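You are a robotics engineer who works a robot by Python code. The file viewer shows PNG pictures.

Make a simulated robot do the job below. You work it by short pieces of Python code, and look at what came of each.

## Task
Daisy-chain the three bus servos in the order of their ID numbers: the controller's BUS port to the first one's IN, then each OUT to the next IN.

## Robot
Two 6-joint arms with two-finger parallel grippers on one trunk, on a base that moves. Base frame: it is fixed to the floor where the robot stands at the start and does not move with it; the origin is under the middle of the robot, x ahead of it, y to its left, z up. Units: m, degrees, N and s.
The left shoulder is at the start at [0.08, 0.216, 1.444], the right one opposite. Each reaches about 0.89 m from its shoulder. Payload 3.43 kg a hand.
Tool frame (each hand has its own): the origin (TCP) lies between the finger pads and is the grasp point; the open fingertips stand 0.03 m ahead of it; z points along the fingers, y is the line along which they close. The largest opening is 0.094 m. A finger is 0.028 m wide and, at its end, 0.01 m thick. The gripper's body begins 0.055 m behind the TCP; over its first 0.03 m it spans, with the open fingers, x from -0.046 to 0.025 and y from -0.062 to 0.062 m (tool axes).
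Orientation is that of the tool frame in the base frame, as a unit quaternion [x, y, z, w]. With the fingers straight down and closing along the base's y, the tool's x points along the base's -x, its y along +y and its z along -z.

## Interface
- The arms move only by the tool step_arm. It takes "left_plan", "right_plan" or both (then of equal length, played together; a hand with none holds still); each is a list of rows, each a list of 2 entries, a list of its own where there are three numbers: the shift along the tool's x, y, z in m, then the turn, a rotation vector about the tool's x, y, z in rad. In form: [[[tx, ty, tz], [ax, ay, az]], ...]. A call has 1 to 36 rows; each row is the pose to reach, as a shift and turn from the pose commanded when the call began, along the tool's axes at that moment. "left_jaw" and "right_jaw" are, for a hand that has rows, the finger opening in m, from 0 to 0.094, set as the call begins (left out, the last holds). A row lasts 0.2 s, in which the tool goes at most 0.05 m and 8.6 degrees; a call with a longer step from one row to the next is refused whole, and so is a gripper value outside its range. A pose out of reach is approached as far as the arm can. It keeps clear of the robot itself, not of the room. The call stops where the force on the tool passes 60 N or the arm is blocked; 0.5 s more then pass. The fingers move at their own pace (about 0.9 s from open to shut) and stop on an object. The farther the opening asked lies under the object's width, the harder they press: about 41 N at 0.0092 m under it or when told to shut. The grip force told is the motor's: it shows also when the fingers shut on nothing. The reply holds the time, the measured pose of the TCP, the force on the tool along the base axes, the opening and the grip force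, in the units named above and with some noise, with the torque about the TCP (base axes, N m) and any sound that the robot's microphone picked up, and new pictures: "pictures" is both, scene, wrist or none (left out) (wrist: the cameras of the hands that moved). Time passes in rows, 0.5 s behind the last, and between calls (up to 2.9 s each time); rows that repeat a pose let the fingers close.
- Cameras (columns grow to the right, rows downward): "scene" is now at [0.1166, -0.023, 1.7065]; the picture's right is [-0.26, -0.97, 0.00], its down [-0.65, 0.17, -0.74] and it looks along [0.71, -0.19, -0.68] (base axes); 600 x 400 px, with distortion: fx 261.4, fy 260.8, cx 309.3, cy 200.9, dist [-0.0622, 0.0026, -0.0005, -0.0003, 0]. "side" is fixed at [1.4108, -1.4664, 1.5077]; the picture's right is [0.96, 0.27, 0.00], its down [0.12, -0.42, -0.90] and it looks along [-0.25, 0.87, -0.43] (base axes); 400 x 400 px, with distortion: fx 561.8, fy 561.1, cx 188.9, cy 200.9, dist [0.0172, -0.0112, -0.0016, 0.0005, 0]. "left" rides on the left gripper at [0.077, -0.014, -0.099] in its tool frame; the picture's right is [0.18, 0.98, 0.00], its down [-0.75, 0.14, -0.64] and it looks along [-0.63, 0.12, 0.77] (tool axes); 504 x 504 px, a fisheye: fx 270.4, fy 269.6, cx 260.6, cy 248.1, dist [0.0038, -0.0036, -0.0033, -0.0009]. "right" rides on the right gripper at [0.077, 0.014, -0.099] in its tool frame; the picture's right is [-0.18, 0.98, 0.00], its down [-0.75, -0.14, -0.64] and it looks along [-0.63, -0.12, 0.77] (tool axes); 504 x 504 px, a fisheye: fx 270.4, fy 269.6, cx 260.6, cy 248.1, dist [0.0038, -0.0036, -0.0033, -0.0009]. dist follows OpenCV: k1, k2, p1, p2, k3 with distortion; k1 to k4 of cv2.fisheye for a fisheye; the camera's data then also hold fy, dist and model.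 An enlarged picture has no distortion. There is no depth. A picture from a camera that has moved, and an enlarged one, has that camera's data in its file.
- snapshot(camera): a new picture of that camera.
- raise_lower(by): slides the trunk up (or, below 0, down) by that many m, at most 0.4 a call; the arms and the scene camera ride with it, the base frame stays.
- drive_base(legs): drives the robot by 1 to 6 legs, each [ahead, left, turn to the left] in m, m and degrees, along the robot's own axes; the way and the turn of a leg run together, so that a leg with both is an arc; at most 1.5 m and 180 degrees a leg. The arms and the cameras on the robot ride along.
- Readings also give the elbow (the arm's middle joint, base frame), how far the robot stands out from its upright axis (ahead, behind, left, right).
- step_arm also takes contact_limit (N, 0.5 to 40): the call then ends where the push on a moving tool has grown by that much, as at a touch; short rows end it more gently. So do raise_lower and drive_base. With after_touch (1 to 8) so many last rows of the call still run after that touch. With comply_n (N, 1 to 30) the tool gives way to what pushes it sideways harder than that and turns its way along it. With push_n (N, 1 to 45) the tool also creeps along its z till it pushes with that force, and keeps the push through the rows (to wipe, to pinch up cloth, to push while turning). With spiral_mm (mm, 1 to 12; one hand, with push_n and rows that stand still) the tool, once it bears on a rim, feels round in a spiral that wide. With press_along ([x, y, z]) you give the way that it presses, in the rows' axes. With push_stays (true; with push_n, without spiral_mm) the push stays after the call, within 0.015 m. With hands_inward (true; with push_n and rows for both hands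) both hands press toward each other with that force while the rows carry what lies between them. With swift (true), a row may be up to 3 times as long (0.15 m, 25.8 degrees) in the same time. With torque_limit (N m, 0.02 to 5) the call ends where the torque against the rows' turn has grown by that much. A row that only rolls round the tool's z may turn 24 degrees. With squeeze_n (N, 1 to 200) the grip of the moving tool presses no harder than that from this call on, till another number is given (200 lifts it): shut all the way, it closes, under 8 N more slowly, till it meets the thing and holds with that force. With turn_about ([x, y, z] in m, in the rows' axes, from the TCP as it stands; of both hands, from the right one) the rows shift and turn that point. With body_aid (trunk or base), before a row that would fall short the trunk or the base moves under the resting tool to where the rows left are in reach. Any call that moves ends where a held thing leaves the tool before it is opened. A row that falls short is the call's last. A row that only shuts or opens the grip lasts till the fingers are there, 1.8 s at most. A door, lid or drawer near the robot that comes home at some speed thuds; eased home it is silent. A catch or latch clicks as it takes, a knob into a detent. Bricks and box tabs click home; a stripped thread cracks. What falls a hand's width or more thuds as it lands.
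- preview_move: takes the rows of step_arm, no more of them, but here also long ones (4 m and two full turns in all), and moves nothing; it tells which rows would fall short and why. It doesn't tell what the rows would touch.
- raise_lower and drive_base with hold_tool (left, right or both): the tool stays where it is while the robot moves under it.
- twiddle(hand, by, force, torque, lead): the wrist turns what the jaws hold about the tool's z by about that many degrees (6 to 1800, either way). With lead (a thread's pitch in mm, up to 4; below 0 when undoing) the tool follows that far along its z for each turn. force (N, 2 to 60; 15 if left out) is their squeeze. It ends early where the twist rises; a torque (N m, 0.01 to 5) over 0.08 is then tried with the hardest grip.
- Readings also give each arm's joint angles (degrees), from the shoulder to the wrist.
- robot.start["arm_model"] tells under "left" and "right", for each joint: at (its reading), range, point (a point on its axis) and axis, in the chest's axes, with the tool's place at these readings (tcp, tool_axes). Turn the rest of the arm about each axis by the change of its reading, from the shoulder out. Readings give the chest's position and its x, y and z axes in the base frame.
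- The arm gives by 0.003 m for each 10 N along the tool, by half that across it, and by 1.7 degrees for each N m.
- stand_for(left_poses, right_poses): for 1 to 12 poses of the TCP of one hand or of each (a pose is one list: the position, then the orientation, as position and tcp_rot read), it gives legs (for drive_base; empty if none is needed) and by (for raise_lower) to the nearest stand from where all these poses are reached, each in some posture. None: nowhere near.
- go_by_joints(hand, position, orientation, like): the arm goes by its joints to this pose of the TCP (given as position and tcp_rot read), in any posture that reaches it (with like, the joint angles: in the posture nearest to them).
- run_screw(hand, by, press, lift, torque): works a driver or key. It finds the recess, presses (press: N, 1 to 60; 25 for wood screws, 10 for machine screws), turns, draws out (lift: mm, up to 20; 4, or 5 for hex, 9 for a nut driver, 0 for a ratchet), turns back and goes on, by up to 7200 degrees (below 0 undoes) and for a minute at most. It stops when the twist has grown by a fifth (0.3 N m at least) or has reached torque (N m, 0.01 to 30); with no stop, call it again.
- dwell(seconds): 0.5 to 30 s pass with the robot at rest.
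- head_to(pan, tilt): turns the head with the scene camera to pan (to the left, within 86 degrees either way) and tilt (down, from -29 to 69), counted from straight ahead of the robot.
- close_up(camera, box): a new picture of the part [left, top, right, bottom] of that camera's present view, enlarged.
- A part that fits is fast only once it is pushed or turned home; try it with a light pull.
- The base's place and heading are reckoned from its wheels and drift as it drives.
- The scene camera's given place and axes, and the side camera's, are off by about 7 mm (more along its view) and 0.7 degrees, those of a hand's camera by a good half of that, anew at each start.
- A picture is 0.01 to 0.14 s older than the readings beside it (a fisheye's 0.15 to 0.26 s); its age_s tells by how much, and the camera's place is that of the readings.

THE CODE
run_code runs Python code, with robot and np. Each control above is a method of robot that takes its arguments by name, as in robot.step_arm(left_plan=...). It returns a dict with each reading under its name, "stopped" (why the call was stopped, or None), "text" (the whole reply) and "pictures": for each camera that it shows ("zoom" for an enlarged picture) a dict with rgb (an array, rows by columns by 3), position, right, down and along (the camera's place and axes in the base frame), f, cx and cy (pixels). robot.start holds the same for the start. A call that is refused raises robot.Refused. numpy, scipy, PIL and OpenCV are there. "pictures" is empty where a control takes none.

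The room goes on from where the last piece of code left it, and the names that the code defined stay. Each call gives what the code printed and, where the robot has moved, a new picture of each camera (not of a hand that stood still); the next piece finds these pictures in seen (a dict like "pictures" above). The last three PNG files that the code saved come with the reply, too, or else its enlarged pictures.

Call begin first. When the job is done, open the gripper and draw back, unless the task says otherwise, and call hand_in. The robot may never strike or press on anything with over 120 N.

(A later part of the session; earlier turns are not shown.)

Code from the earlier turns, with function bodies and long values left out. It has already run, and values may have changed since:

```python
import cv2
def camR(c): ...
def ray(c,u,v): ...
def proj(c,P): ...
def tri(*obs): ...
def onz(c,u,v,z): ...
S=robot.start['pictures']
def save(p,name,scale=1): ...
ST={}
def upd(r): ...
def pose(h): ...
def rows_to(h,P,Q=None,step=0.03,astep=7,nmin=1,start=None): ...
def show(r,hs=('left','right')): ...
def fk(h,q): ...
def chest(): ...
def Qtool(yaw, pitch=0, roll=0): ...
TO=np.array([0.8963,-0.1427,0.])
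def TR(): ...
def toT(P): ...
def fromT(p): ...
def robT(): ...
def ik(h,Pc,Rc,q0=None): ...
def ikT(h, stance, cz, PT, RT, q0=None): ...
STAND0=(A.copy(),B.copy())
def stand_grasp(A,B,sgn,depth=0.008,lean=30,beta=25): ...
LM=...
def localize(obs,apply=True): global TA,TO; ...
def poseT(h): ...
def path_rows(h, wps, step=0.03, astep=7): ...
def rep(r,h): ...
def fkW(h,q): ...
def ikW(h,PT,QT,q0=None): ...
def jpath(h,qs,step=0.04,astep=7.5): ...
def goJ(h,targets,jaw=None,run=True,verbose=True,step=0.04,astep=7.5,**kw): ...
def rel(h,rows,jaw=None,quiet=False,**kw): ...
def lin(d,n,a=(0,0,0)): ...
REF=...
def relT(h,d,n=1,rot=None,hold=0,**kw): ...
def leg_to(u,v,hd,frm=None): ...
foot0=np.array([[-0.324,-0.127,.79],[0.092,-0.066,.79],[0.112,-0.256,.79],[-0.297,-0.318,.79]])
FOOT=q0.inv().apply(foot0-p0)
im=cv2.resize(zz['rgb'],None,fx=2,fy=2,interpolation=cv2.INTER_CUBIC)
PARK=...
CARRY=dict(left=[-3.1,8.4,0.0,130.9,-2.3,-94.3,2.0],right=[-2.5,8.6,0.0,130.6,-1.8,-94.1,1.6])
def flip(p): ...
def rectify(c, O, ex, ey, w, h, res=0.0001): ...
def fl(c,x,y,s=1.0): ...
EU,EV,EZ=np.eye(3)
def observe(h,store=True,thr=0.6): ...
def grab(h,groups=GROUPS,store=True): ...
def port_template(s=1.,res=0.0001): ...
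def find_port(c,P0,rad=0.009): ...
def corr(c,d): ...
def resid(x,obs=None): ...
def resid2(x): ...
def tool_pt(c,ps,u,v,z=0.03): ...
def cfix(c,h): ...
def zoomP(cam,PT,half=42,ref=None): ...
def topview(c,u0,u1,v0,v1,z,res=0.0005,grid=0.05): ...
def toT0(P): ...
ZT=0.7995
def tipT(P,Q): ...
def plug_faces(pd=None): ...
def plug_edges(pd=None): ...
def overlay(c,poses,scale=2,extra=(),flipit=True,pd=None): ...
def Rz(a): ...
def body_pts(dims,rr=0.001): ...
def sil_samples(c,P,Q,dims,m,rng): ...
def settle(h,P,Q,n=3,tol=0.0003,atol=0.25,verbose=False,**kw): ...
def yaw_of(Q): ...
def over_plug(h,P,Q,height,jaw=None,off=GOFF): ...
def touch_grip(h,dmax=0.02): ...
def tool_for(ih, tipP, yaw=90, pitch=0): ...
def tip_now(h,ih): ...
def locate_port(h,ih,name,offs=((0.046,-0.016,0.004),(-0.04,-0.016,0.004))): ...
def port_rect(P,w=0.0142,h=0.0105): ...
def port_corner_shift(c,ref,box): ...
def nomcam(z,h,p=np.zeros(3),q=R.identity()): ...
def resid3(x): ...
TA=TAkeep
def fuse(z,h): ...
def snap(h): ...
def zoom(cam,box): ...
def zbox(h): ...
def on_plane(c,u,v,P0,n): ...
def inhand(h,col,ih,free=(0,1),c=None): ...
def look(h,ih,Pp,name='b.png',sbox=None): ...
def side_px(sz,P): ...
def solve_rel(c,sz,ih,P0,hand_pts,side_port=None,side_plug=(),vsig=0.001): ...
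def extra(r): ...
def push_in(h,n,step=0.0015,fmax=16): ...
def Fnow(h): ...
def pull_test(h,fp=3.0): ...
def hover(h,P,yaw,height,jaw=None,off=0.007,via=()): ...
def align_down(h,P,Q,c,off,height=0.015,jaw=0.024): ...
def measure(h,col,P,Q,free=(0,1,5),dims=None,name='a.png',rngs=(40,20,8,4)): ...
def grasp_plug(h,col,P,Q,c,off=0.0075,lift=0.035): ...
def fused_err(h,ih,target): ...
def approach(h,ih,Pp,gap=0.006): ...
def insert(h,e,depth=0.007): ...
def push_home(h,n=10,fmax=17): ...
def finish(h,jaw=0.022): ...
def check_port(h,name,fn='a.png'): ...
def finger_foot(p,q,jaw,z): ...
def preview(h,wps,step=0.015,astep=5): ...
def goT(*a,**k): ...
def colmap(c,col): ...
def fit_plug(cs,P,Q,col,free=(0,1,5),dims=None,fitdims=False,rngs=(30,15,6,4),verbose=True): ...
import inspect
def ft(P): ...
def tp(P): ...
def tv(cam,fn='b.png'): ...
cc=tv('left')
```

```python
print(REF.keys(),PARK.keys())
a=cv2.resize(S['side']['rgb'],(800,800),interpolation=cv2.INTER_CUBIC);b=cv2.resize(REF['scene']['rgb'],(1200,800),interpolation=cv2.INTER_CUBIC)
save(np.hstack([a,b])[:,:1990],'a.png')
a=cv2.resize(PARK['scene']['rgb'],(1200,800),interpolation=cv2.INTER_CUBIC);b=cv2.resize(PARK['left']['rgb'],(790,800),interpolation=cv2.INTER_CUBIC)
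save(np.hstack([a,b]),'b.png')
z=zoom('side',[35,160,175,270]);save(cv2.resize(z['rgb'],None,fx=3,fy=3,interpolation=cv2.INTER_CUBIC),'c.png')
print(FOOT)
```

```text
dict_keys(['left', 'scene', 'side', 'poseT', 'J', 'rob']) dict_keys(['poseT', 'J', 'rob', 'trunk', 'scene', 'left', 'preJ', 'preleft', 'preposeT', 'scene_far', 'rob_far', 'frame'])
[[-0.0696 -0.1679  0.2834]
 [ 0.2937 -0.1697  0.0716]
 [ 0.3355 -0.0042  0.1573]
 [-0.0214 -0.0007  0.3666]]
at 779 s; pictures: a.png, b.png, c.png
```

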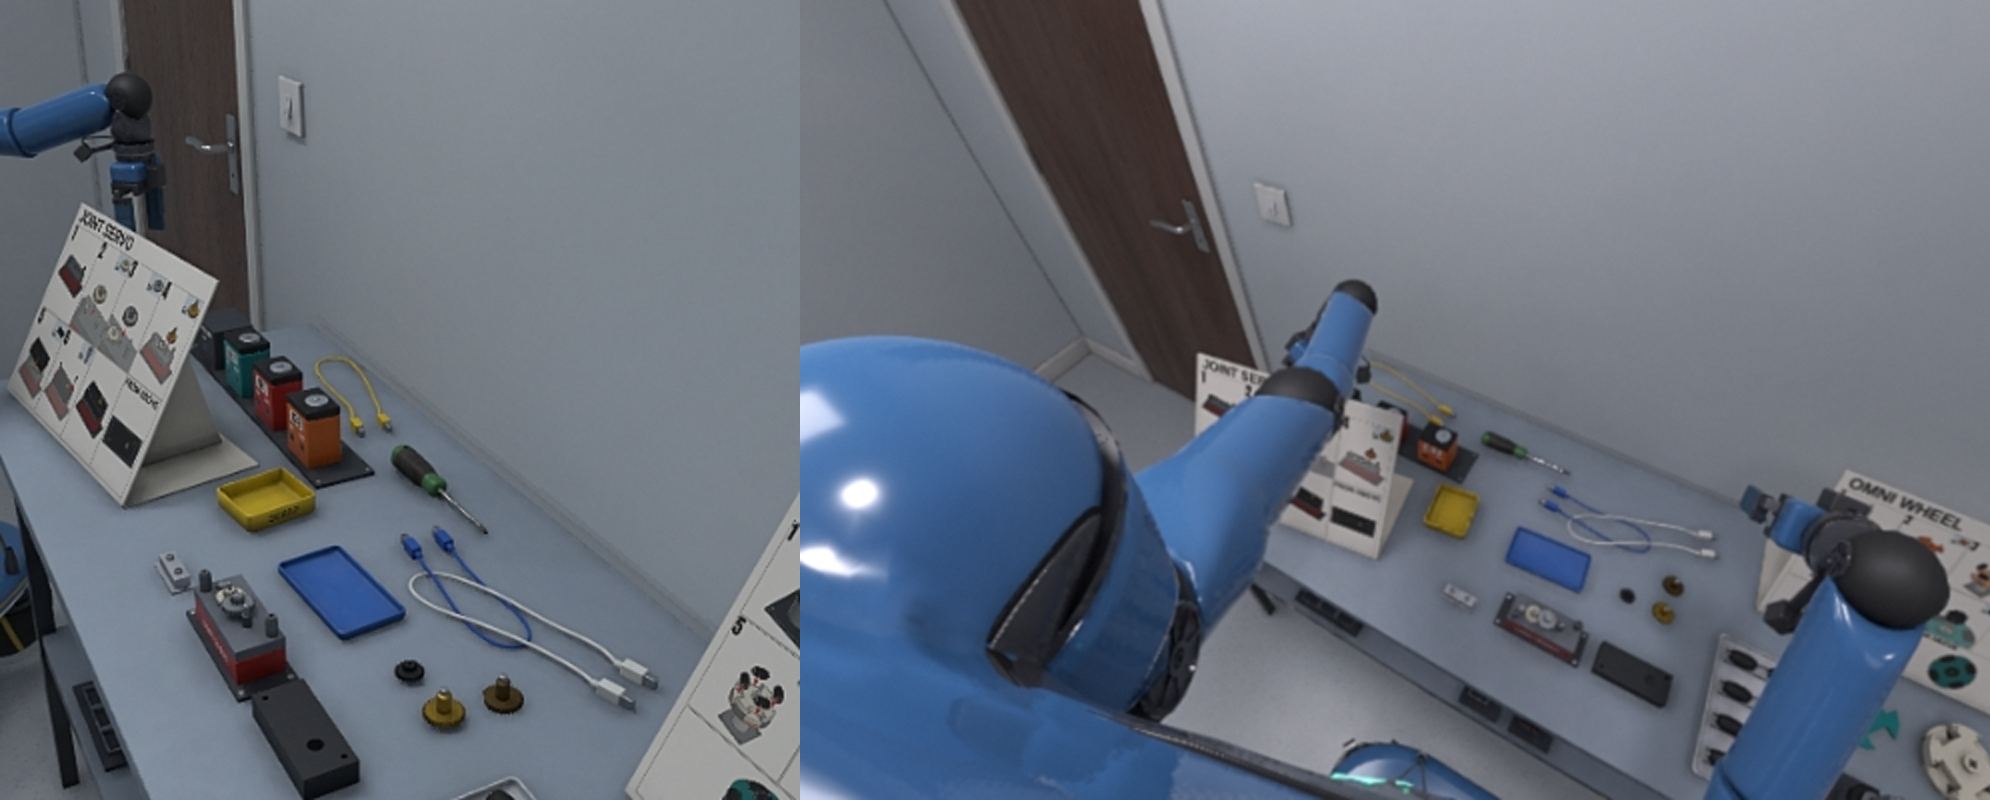

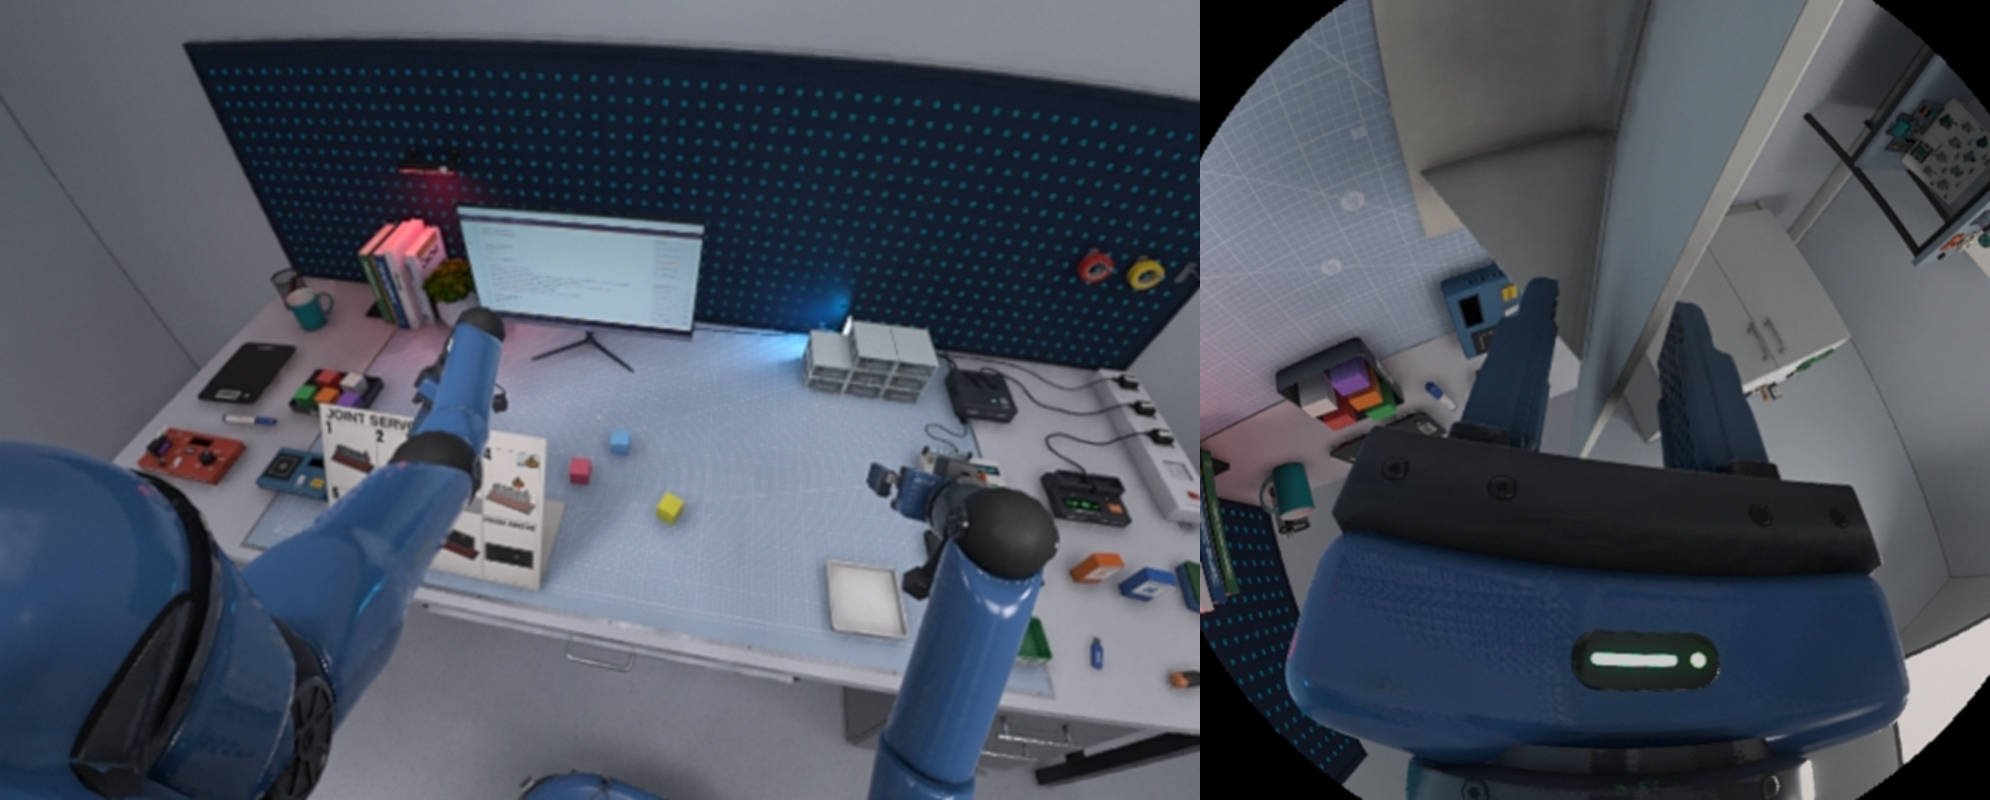

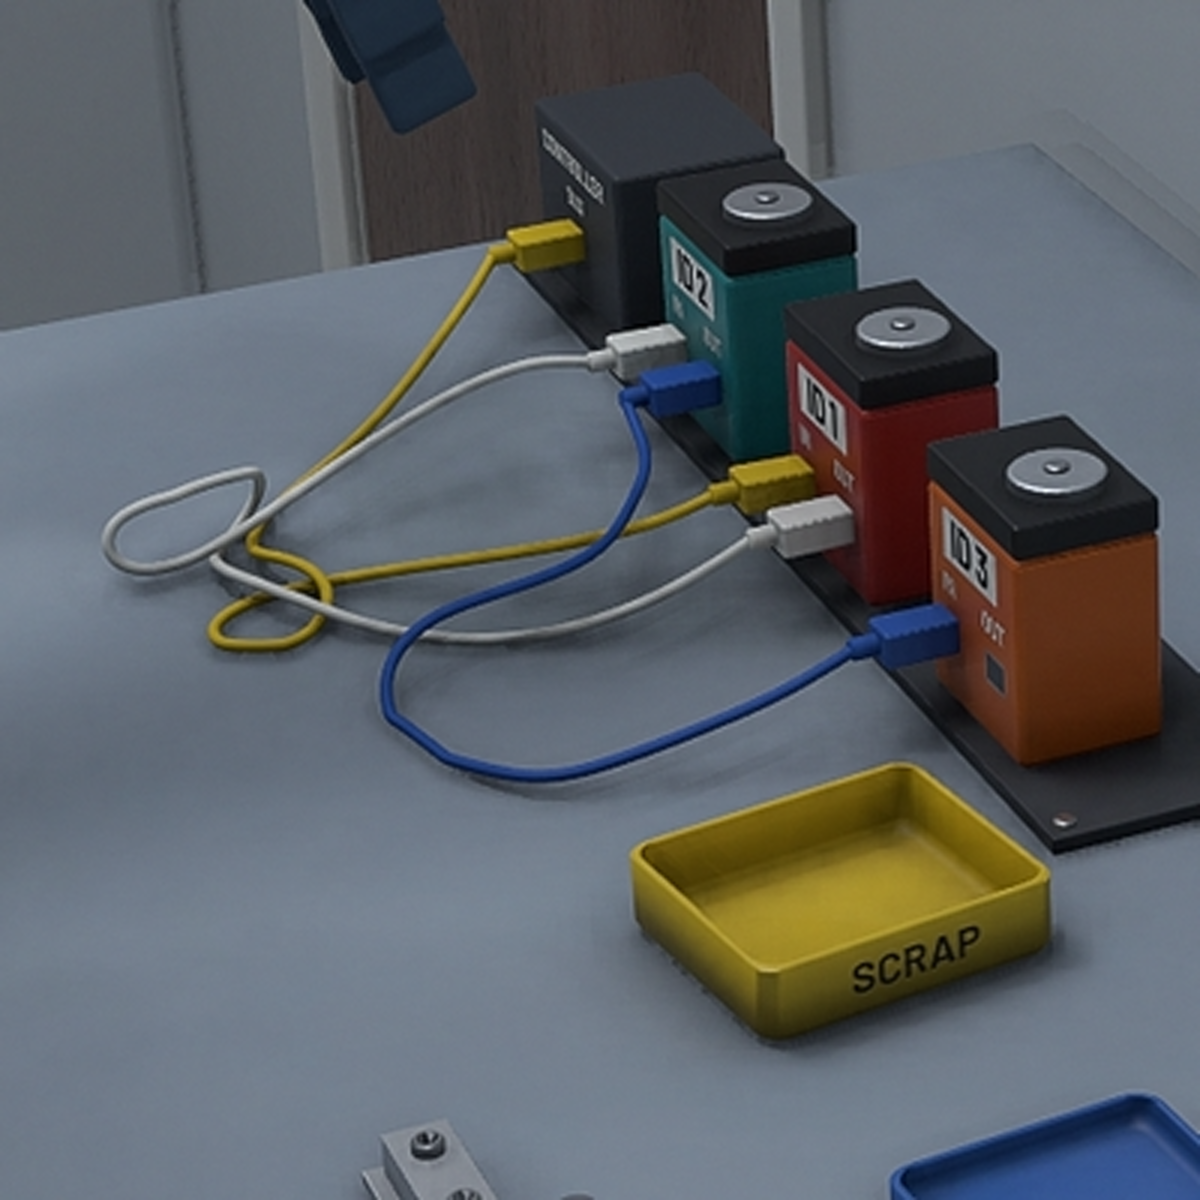

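```python
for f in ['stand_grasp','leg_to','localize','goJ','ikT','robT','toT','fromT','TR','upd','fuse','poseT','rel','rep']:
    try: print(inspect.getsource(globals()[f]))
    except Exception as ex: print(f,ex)
print(CARRY,LM)
for k in ['poseT','J','rob','trunk','preJ','preposeT','rob_far','frame']: print(k,PARK[k])
print(TA,TO,ST['robot x, y, heading'],ST['stands out'],ST['chest position'],ST['trunk travel left (down, up)'],ST['right_joint angles'],ST['left_joint angles'])
a=cv2.resize(PARK['scene_far']['rgb'],(1200,800),interpolation=cv2.INTER_CUBIC);b=cv2.resize(PARK['preleft']['rgb'],(790,800),interpolation=cv2.INTER_CUBIC)
save(np.hstack([a,b]),'b.png')
```

```text
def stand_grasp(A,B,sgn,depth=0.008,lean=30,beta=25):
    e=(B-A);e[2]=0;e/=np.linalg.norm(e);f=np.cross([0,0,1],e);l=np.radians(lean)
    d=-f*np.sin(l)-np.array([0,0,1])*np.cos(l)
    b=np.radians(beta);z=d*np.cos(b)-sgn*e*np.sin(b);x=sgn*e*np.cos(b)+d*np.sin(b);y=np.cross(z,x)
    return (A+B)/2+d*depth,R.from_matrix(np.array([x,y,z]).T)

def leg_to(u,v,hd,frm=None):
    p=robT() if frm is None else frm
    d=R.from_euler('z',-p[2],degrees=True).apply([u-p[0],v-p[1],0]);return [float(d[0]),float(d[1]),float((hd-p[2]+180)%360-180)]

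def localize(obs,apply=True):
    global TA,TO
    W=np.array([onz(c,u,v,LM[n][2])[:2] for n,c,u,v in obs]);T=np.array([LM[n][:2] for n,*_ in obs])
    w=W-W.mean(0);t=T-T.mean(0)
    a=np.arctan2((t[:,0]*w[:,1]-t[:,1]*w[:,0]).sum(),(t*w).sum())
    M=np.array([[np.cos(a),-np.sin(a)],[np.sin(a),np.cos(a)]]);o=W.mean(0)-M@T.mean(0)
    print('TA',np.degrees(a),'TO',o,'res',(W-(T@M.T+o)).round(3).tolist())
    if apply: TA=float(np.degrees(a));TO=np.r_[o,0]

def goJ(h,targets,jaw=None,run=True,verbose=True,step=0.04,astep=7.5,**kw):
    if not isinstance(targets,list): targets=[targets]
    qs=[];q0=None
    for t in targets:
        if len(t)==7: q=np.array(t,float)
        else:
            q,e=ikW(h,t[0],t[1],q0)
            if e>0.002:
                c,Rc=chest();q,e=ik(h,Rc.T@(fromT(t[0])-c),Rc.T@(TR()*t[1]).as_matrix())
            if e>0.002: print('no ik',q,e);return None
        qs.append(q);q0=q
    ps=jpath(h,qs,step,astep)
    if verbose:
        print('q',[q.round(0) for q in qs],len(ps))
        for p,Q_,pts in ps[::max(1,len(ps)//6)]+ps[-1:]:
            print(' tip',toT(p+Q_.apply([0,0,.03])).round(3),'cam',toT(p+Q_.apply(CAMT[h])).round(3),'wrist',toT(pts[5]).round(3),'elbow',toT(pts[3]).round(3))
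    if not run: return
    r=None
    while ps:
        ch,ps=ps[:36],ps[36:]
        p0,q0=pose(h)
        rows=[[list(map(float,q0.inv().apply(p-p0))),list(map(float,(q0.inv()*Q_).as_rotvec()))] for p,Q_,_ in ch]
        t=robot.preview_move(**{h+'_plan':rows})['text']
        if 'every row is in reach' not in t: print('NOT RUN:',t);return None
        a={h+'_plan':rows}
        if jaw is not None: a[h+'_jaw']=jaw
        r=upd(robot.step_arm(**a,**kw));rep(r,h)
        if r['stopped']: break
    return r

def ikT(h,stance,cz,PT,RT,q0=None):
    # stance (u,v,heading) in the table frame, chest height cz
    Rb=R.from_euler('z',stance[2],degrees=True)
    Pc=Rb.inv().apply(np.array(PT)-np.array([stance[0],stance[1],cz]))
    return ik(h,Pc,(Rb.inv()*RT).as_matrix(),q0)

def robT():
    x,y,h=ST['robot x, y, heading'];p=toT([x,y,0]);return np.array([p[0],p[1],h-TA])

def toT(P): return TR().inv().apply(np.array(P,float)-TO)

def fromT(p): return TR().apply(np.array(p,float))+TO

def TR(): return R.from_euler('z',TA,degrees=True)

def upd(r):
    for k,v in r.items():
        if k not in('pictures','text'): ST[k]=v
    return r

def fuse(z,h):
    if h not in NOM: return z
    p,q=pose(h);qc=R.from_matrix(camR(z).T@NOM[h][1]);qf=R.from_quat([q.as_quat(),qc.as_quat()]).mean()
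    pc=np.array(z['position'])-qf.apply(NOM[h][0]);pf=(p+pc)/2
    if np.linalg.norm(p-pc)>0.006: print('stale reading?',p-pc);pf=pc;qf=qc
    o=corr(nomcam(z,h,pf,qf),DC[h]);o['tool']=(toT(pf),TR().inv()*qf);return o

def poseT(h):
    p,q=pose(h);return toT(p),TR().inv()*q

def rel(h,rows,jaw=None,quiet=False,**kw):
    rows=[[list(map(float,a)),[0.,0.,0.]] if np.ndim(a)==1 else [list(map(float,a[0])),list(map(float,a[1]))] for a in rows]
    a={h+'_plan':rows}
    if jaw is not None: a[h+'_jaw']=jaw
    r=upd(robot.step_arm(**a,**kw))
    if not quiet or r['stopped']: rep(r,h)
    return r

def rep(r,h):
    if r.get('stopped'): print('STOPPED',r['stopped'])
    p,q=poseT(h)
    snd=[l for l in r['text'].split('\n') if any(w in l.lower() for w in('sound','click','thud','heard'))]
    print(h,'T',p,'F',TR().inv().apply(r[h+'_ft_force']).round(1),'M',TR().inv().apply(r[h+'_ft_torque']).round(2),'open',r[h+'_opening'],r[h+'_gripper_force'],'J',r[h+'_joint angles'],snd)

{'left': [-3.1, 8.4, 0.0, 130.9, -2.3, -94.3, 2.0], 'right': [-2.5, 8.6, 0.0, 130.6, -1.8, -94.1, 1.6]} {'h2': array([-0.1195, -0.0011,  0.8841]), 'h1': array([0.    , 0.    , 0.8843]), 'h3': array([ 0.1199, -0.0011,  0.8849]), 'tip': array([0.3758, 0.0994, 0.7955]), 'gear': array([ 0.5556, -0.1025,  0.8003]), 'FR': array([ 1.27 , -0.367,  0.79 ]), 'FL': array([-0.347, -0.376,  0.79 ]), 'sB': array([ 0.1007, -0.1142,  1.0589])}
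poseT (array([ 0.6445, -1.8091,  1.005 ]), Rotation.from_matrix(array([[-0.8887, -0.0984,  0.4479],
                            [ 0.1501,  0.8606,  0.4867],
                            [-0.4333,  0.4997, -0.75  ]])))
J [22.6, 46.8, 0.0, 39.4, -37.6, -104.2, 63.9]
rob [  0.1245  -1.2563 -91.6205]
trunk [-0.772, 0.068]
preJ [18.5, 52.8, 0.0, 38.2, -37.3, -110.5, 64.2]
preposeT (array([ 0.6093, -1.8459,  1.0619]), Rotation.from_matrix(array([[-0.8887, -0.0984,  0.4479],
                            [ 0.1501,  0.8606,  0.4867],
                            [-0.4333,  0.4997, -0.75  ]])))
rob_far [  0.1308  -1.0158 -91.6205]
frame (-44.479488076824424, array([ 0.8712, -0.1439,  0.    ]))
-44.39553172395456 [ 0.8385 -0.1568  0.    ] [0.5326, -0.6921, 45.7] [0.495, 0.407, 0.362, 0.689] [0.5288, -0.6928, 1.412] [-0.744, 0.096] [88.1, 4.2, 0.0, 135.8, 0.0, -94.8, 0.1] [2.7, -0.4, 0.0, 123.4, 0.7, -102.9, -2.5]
at 779 s; pictures: b.png
```

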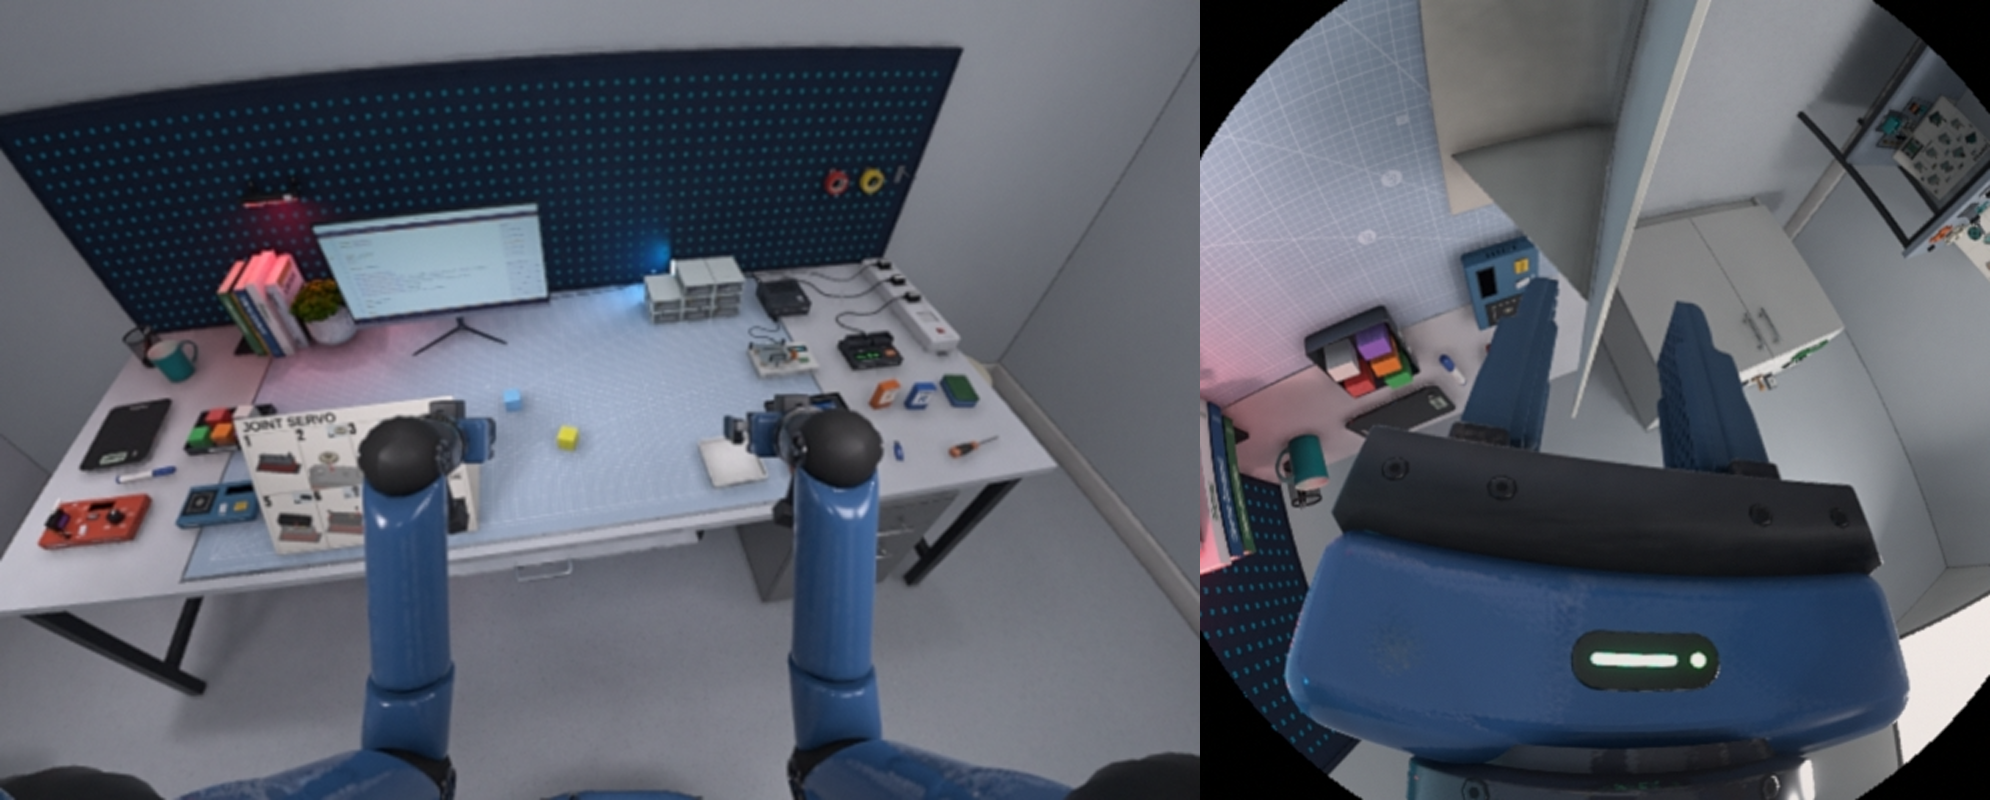

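```python
r=upd(robot.raise_lower(by=0.088));print(r['stopped'],ST['chest position'])
goJ('left',CARRY['left'],run=False);goJ('right',CARRY['right'],run=False)
```

```text
None [0.5288, -0.6925, 1.4999]
Traceback (most recent call last):
  File "code123", line 2, in <module>
    goJ('left',CARRY['left'],run=False);goJ('right',CARRY['right'],run=False)
    ~~~^^^^^^^^^^^^^^^^^^^^^^^^^^^^^^^^
  File "code15", line 22, in goJ
    if len(t)==7: q=np.array(t,float)
       ~~~^^^
TypeError: object of type 'float' has no len()
at 780 s; pictures: scene, right, left, side
```

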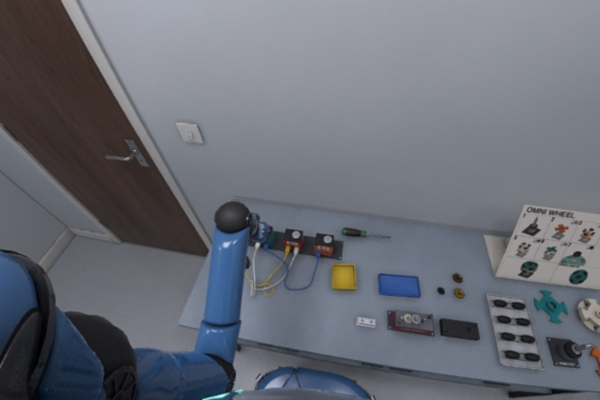

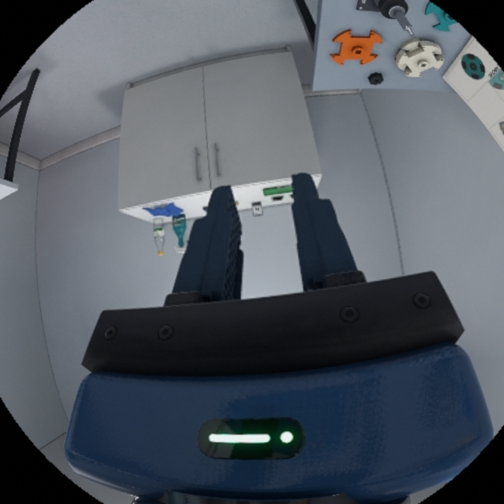

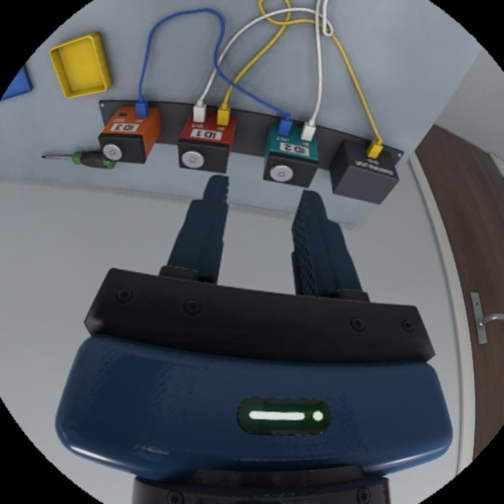

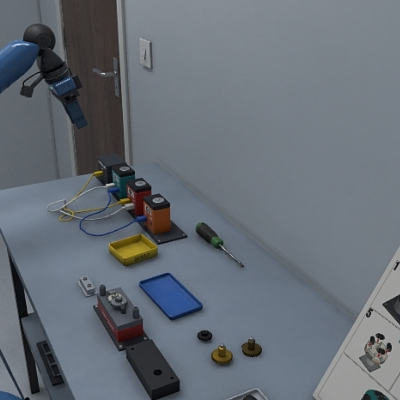

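```python
goJ('left',[CARRY['left']],run=False);goJ('right',[CARRY['right']],run=False)
```

```text
q [array([ -3.,   8.,   0., 131.,  -2., -94.,   2.])] 4
 tip [-0.073 -0.091  1.09 ] cam [-0.058 -0.218  1.172] wrist [-0.07  -0.196  1.301] elbow [-0.064 -0.471  1.139]
 tip [-0.065 -0.068  1.124] cam [-0.05  -0.202  1.191] wrist [-0.062 -0.194  1.322] elbow [-0.062 -0.458  1.141]
 tip [-0.056 -0.047  1.16 ] cam [-0.041 -0.188  1.212] wrist [-0.054 -0.194  1.343] elbow [-0.06  -0.444  1.144]
 tip [-0.046 -0.03   1.198] cam [-0.032 -0.175  1.234] wrist [-0.045 -0.196  1.364] elbow [-0.058 -0.431  1.147]
 tip [-0.046 -0.03   1.198] cam [-0.032 -0.175  1.234] wrist [-0.045 -0.196  1.364] elbow [-0.058 -0.431  1.147]
q [array([ -2.,   9.,   0., 131.,  -2., -94.,   2.])] 19
 tip [ 0.83  -0.464  1.195] cam [ 0.684 -0.467  1.232] wrist [ 0.664 -0.484  1.361] elbow [ 0.433 -0.511  1.142]
 tip [ 0.807 -0.352  1.196] cam [ 0.666 -0.39   1.232] wrist [ 0.651 -0.41   1.361] elbow [ 0.434 -0.494  1.142]
 tip [ 0.757 -0.247  1.196] cam [ 0.628 -0.318  1.232] wrist [ 0.619 -0.341  1.362] elbow [ 0.429 -0.477  1.143]
 tip [ 0.681 -0.157  1.196] cam [ 0.574 -0.256  1.233] wrist [ 0.571 -0.281  1.362] elbow [ 0.419 -0.46   1.144]
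 tip [ 0.585 -0.087  1.197] cam [ 0.505 -0.21   1.233] wrist [ 0.508 -0.234  1.363] elbow [ 0.405 -0.445  1.145]
 tip [ 0.474 -0.043  1.197] cam [ 0.426 -0.181  1.234] wrist [ 0.434 -0.204  1.363] elbow [ 0.386 -0.435  1.146]
 tip [ 0.354 -0.027  1.198] cam [ 0.34  -0.173  1.234] wrist [ 0.354 -0.193  1.364] elbow [ 0.365 -0.429  1.147]
 tip [ 0.354 -0.027  1.198] cam [ 0.34  -0.173  1.234] wrist [ 0.354 -0.193  1.364] elbow [ 0.365 -0.429  1.147]
at 780 s; pictures: none, as the robot has not moved
```

```python
goJ('left',[CARRY['left']],verbose=False);goJ('right',[CARRY['right']],verbose=False)
r=upd(robot.head_to(pan=0,tilt=45));print(r['stopped'])
r=upd(robot.drive_base(legs=[[-0.42,0,0]]));print(r['stopped'],robT(),ST['stands out'])
if not r['stopped']:
    r=upd(robot.drive_base(legs=[[0,0,172]]));print(r['stopped'],robT(),extra(r))
```

```text
left T [-0.0477 -0.0517  1.2198] F [ 0.9  0.4 -0.8] M [ 0.01 -0.01  0.  ] open 0.0398 0.2 J [-3.0, 8.5, 0.0, 131.2, -2.5, -94.7, 2.0] []
right T [ 0.3545 -0.0495  1.2172] F [-0.1 -0.1  0. ] M [0.04 0.02 0.  ] open 0.0305 0.0 J [-2.6, 8.2, 0.0, 130.9, -2.0, -94.1, 1.8] []
None
None [ 0.1547 -1.0246 90.2955] [0.579, 0.385, 0.362, 0.353]
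None [  0.1561  -1.023  -89.7045] []
at 797 s; pictures: scene, right, left, side
```

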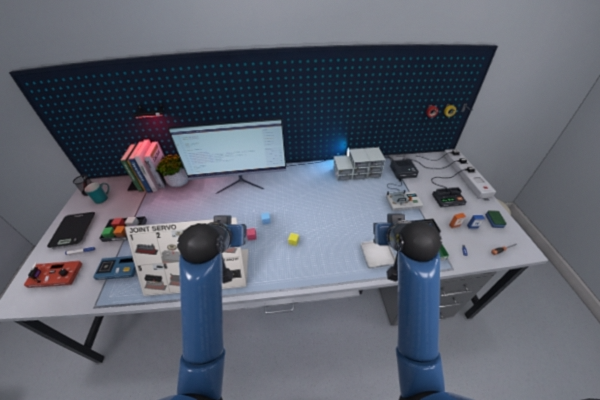

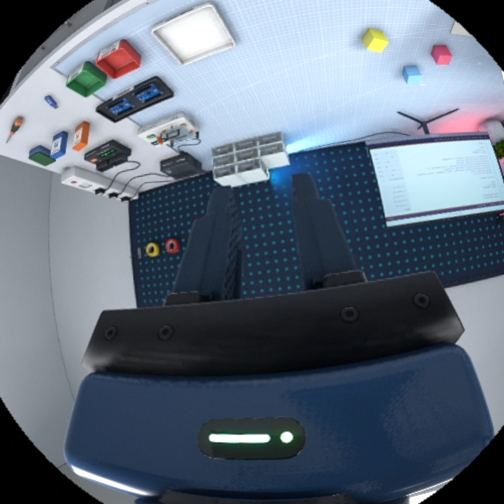

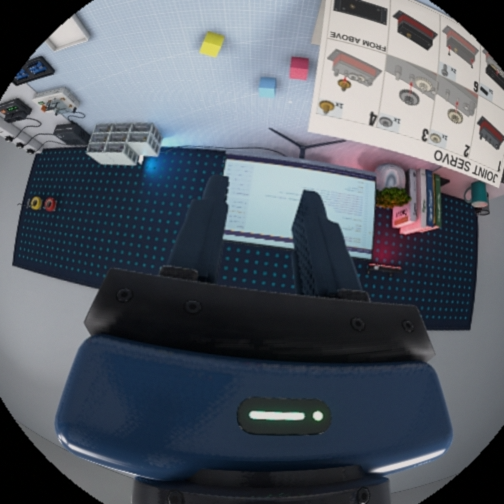

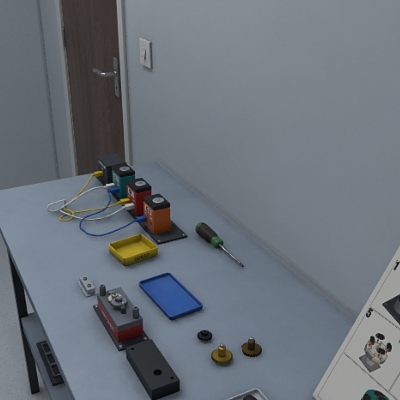

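```python
BENCH_FRAME=(TA,TO.copy())
def reg_plane(cref,frame_ref,cnow,z,box,name='a.png'):
    # returns (TA,TO) such that the T coordinates of the present view match those of the reference view
    global TA,TO
    keep=(TA,TO.copy())
    TA,TO=frame_ref[0],frame_ref[1].copy();A=rectify(cref,[(box[0]+box[1])/2,(box[2]+box[3])/2,z],EU,EV,box[1]-box[0],box[3]-box[2],0.002)
    TA,TO=keep;B=rectify(cnow,[(box[0]+box[1])/2,(box[2]+box[3])/2,z],EU,EV,box[1]-box[0],box[3]-box[2],0.002)
    sift=cv2.SIFT_create(contrastThreshold=0.02)
    g=lambda im:cv2.cvtColor(np.ascontiguousarray(im).astype(np.uint8),cv2.COLOR_RGB2GRAY)
    ka,da=sift.detectAndCompute(g(A),None);kb,db=sift.detectAndCompute(g(B),None)
    m=[a for a,b in cv2.BFMatcher().knnMatch(da,db,k=2) if a.distance<0.8*b.distance]
    f=lambda k:np.array([box[0]+k.pt[0]*0.002,box[3]-k.pt[1]*0.002])
    Pa=np.array([f(ka[x.queryIdx]) for x in m]);Pb=np.array([f(kb[x.trainIdx]) for x in m])
    M,inl=cv2.estimateAffinePartial2D(Pa,Pb,ransacReprojThreshold=0.008);inl=inl[:,0]>0
    W=np.array([fromT([*p,0])[:2] for p in Pb[inl]]);T=Pa[inl];w=W-W.mean(0);t=T-T.mean(0)
    a=np.arctan2((t[:,0]*w[:,1]-t[:,1]*w[:,0]).sum(),(t*w).sum());Mm=np.array([[np.cos(a),-np.sin(a)],[np.sin(a),np.cos(a)]]);o=W.mean(0)-Mm@T.mean(0)
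    print('matches',len(m),inl.sum(),'scale',np.hypot(M[0,0],M[0,1]).round(4),'res',np.abs(W-(T@Mm.T+o)).mean().round(4),'TA',np.degrees(a),'TO',o)
    save(np.vstack([A,B]),name)
    return float(np.degrees(a)),np.r_[o,0]
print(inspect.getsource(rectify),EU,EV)
cn=snap('scene')
fr=reg_plane(PARK['scene_far'],PARK['frame'],cn,0.745,[-0.9,1.4,-2.4,-1.5])
```

```text
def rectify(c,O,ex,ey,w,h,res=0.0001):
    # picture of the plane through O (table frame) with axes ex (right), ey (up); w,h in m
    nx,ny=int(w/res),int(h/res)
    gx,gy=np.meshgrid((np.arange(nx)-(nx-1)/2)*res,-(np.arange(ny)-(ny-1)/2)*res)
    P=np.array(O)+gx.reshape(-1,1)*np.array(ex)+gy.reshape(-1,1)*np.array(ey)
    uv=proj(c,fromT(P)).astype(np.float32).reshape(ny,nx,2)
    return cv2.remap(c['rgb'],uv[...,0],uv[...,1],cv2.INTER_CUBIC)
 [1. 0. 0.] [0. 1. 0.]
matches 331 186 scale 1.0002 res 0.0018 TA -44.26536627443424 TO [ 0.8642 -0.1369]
at 797 s; pictures: a.png
```

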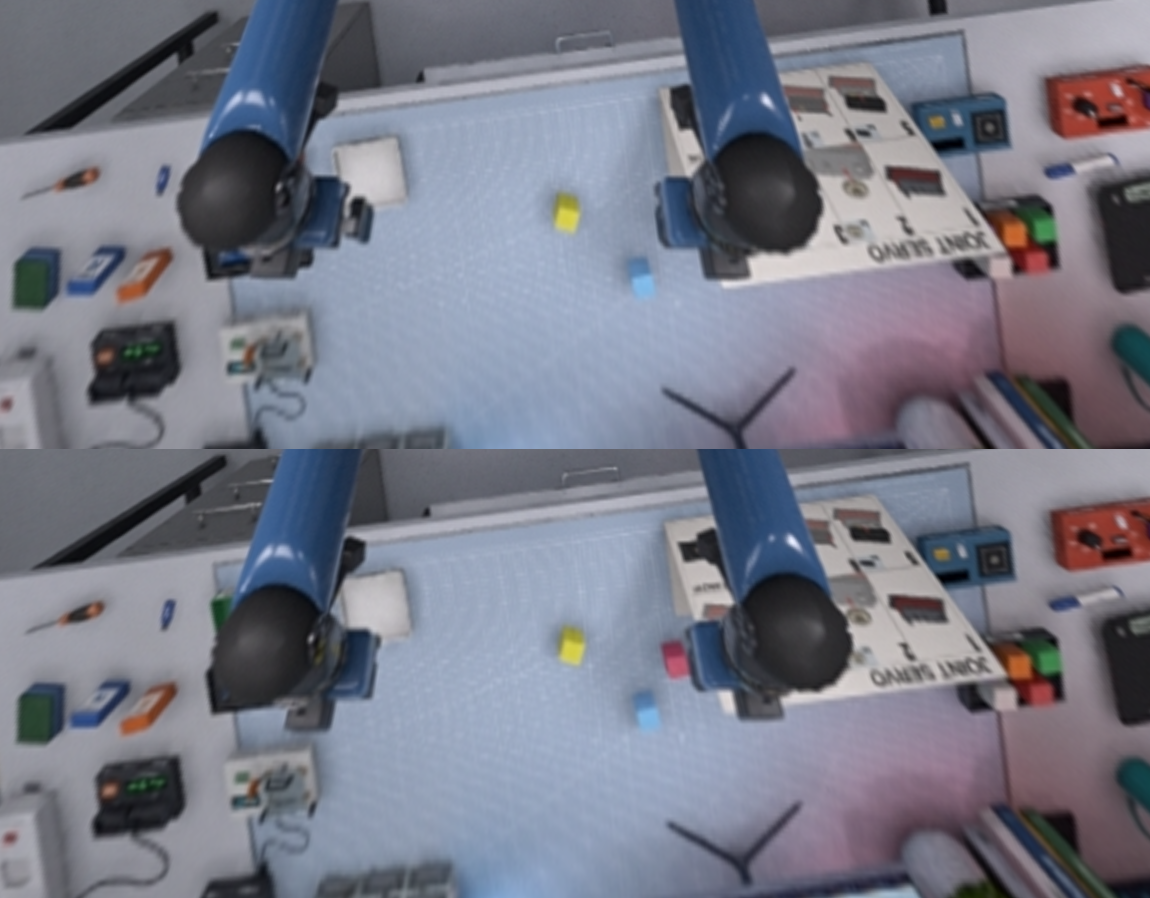

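```python
TA,TO=fr
print(robT(),leg_to(*PARK['rob']))
r=upd(robot.drive_base(legs=[leg_to(*PARK['rob'])]));print(r['stopped'],robT(),extra(r))
r=upd(robot.head_to(pan=20,tilt=48));print(r['stopped'],extra(r))
cn=snap('scene')
fr=reg_plane(PARK['scene'],PARK['frame'],cn,0.745,[-0.9,1.4,-2.4,-1.5])
print(ST['chest position'],ST['trunk travel left (down, up)'])
goJ('left',[PARK['preJ']],run=False)
```

```text
[  0.1493  -1.0556 -89.8346] [0.2006351524965435, -0.025342303273084052, -1.7858781976098044]
None [  0.122   -1.2586 -91.2346] []
None []
matches 281 114 scale 0.9973 res 0.0021 TA -44.187149530534214 TO [ 0.8658 -0.1364]
[0.0741, -1.122, 1.5009] [-0.832, 0.008]
q [array([  18.,   53.,    0.,   38.,  -37., -110.,   64.])] 16
 tip [ 0.329 -1.847  1.181] cam [ 0.303 -1.706  1.228] wrist [ 0.318 -1.693  1.358] elbow [ 0.33  -1.448  1.153]
 tip [ 0.37  -1.873  1.148] cam [ 0.317 -1.747  1.212] wrist [ 0.334 -1.747  1.343] elbow [ 0.335 -1.482  1.165]
 tip [ 0.412 -1.888  1.121] cam [ 0.336 -1.785  1.199] wrist [ 0.355 -1.796  1.329] elbow [ 0.343 -1.513  1.18 ]
 tip [ 0.456 -1.895  1.101] cam [ 0.359 -1.818  1.188] wrist [ 0.38  -1.839  1.316] elbow [ 0.354 -1.543  1.198]
 tip [ 0.498 -1.892  1.088] cam [ 0.386 -1.847  1.178] wrist [ 0.409 -1.875  1.305] elbow [ 0.367 -1.57   1.219]
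 tip [ 0.538 -1.881  1.083] cam [ 0.416 -1.869  1.171] wrist [ 0.44  -1.904  1.296] elbow [ 0.382 -1.594  1.243]
 tip [ 0.576 -1.864  1.086] cam [ 0.449 -1.884  1.165] wrist [ 0.473 -1.925  1.288] elbow [ 0.4   -1.614  1.269]
 tip [ 0.61  -1.841  1.096] cam [ 0.484 -1.891  1.161] wrist [ 0.506 -1.938  1.282] elbow [ 0.418 -1.631  1.297]
 tip [ 0.626 -1.827  1.103] cam [ 0.502 -1.891  1.16 ] wrist [ 0.522 -1.942  1.28 ] elbow [ 0.428 -1.638  1.311]
at 801 s; pictures: scene, right, left, side, a.png
```

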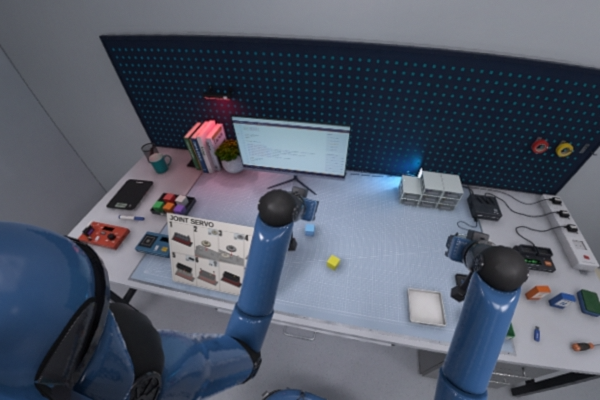

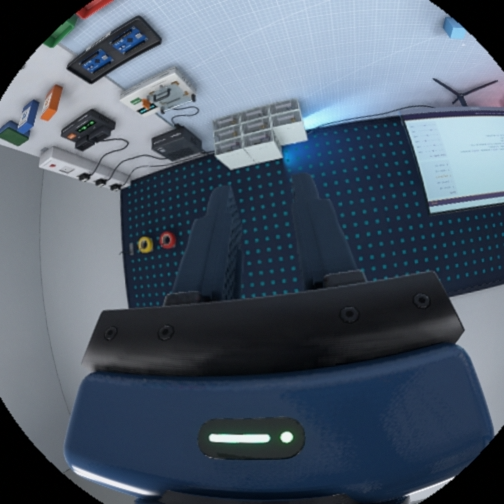

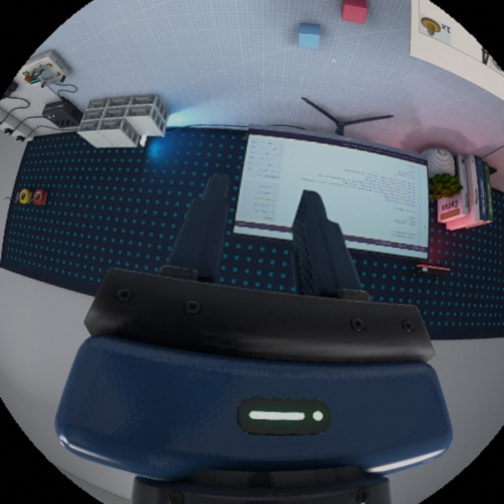

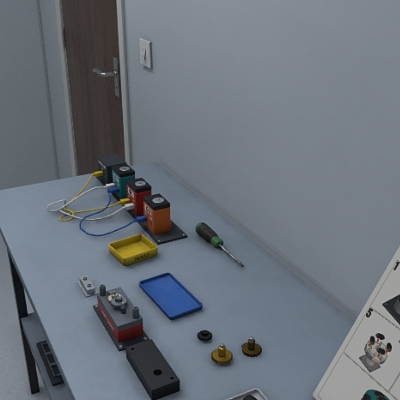

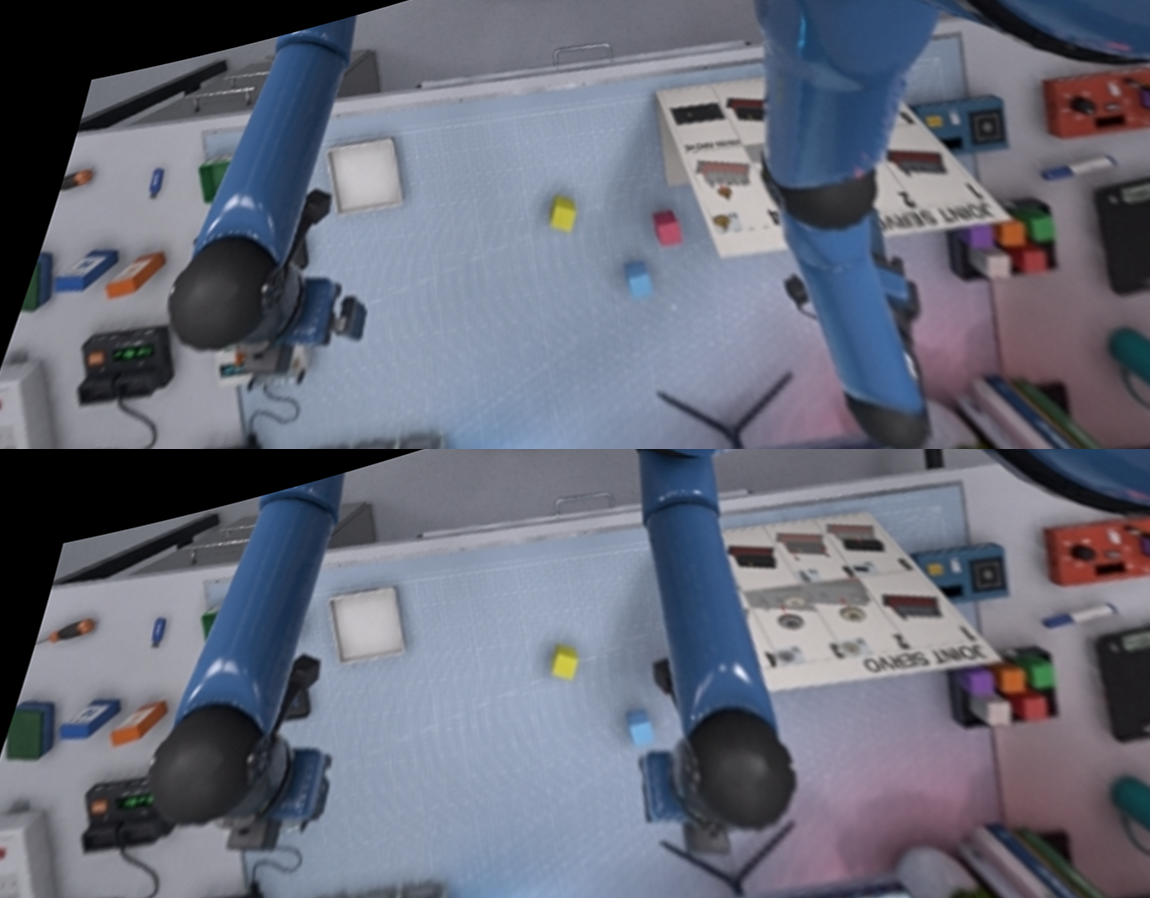

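```python
TA,TO=fr
r=goJ('left',[PARK['preJ']],jaw=0.05,verbose=False)
r=upd(robot.raise_lower(by=-0.06,contact_limit=5));print(r['stopped'],ST['chest position'])
print(poseT('left')[0],PARK['preposeT'][0])
r=goT('left',[PARK['preposeT']]*2,contact_limit=4)
upd(robot.dwell(seconds=0.5));c=snap('left')
a=cv2.resize(PARK['preleft']['rgb'],(950,950),interpolation=cv2.INTER_CUBIC);b=cv2.resize(c['rgb'],(950,950),interpolation=cv2.INTER_CUBIC)
save(np.hstack([a,b]),'a.png')
```

```text
left T [ 0.6118 -1.8436  1.126 ] F [-0.3  0.3 -0.3] M [0.01 0.02 0.  ] open 0.0498 0.0 J [18.8, 52.7, 0.0, 38.6, -37.4, -110.8, 63.8] []
None [0.0716, -1.1219, 1.4417]
[ 0.6111 -1.844   1.0644] [ 0.6093 -1.8459  1.0619]
left T [ 0.6084 -1.8469  1.063 ] F [-0.2 -0.4 -0.1] M [0.02 0.07 0.01] open 0.0498 0.0 J [18.4, 52.6, 0.0, 37.8, -37.5, -109.8, 64.5] []
at 811 s; pictures: scene, right, left, side, a.png
```

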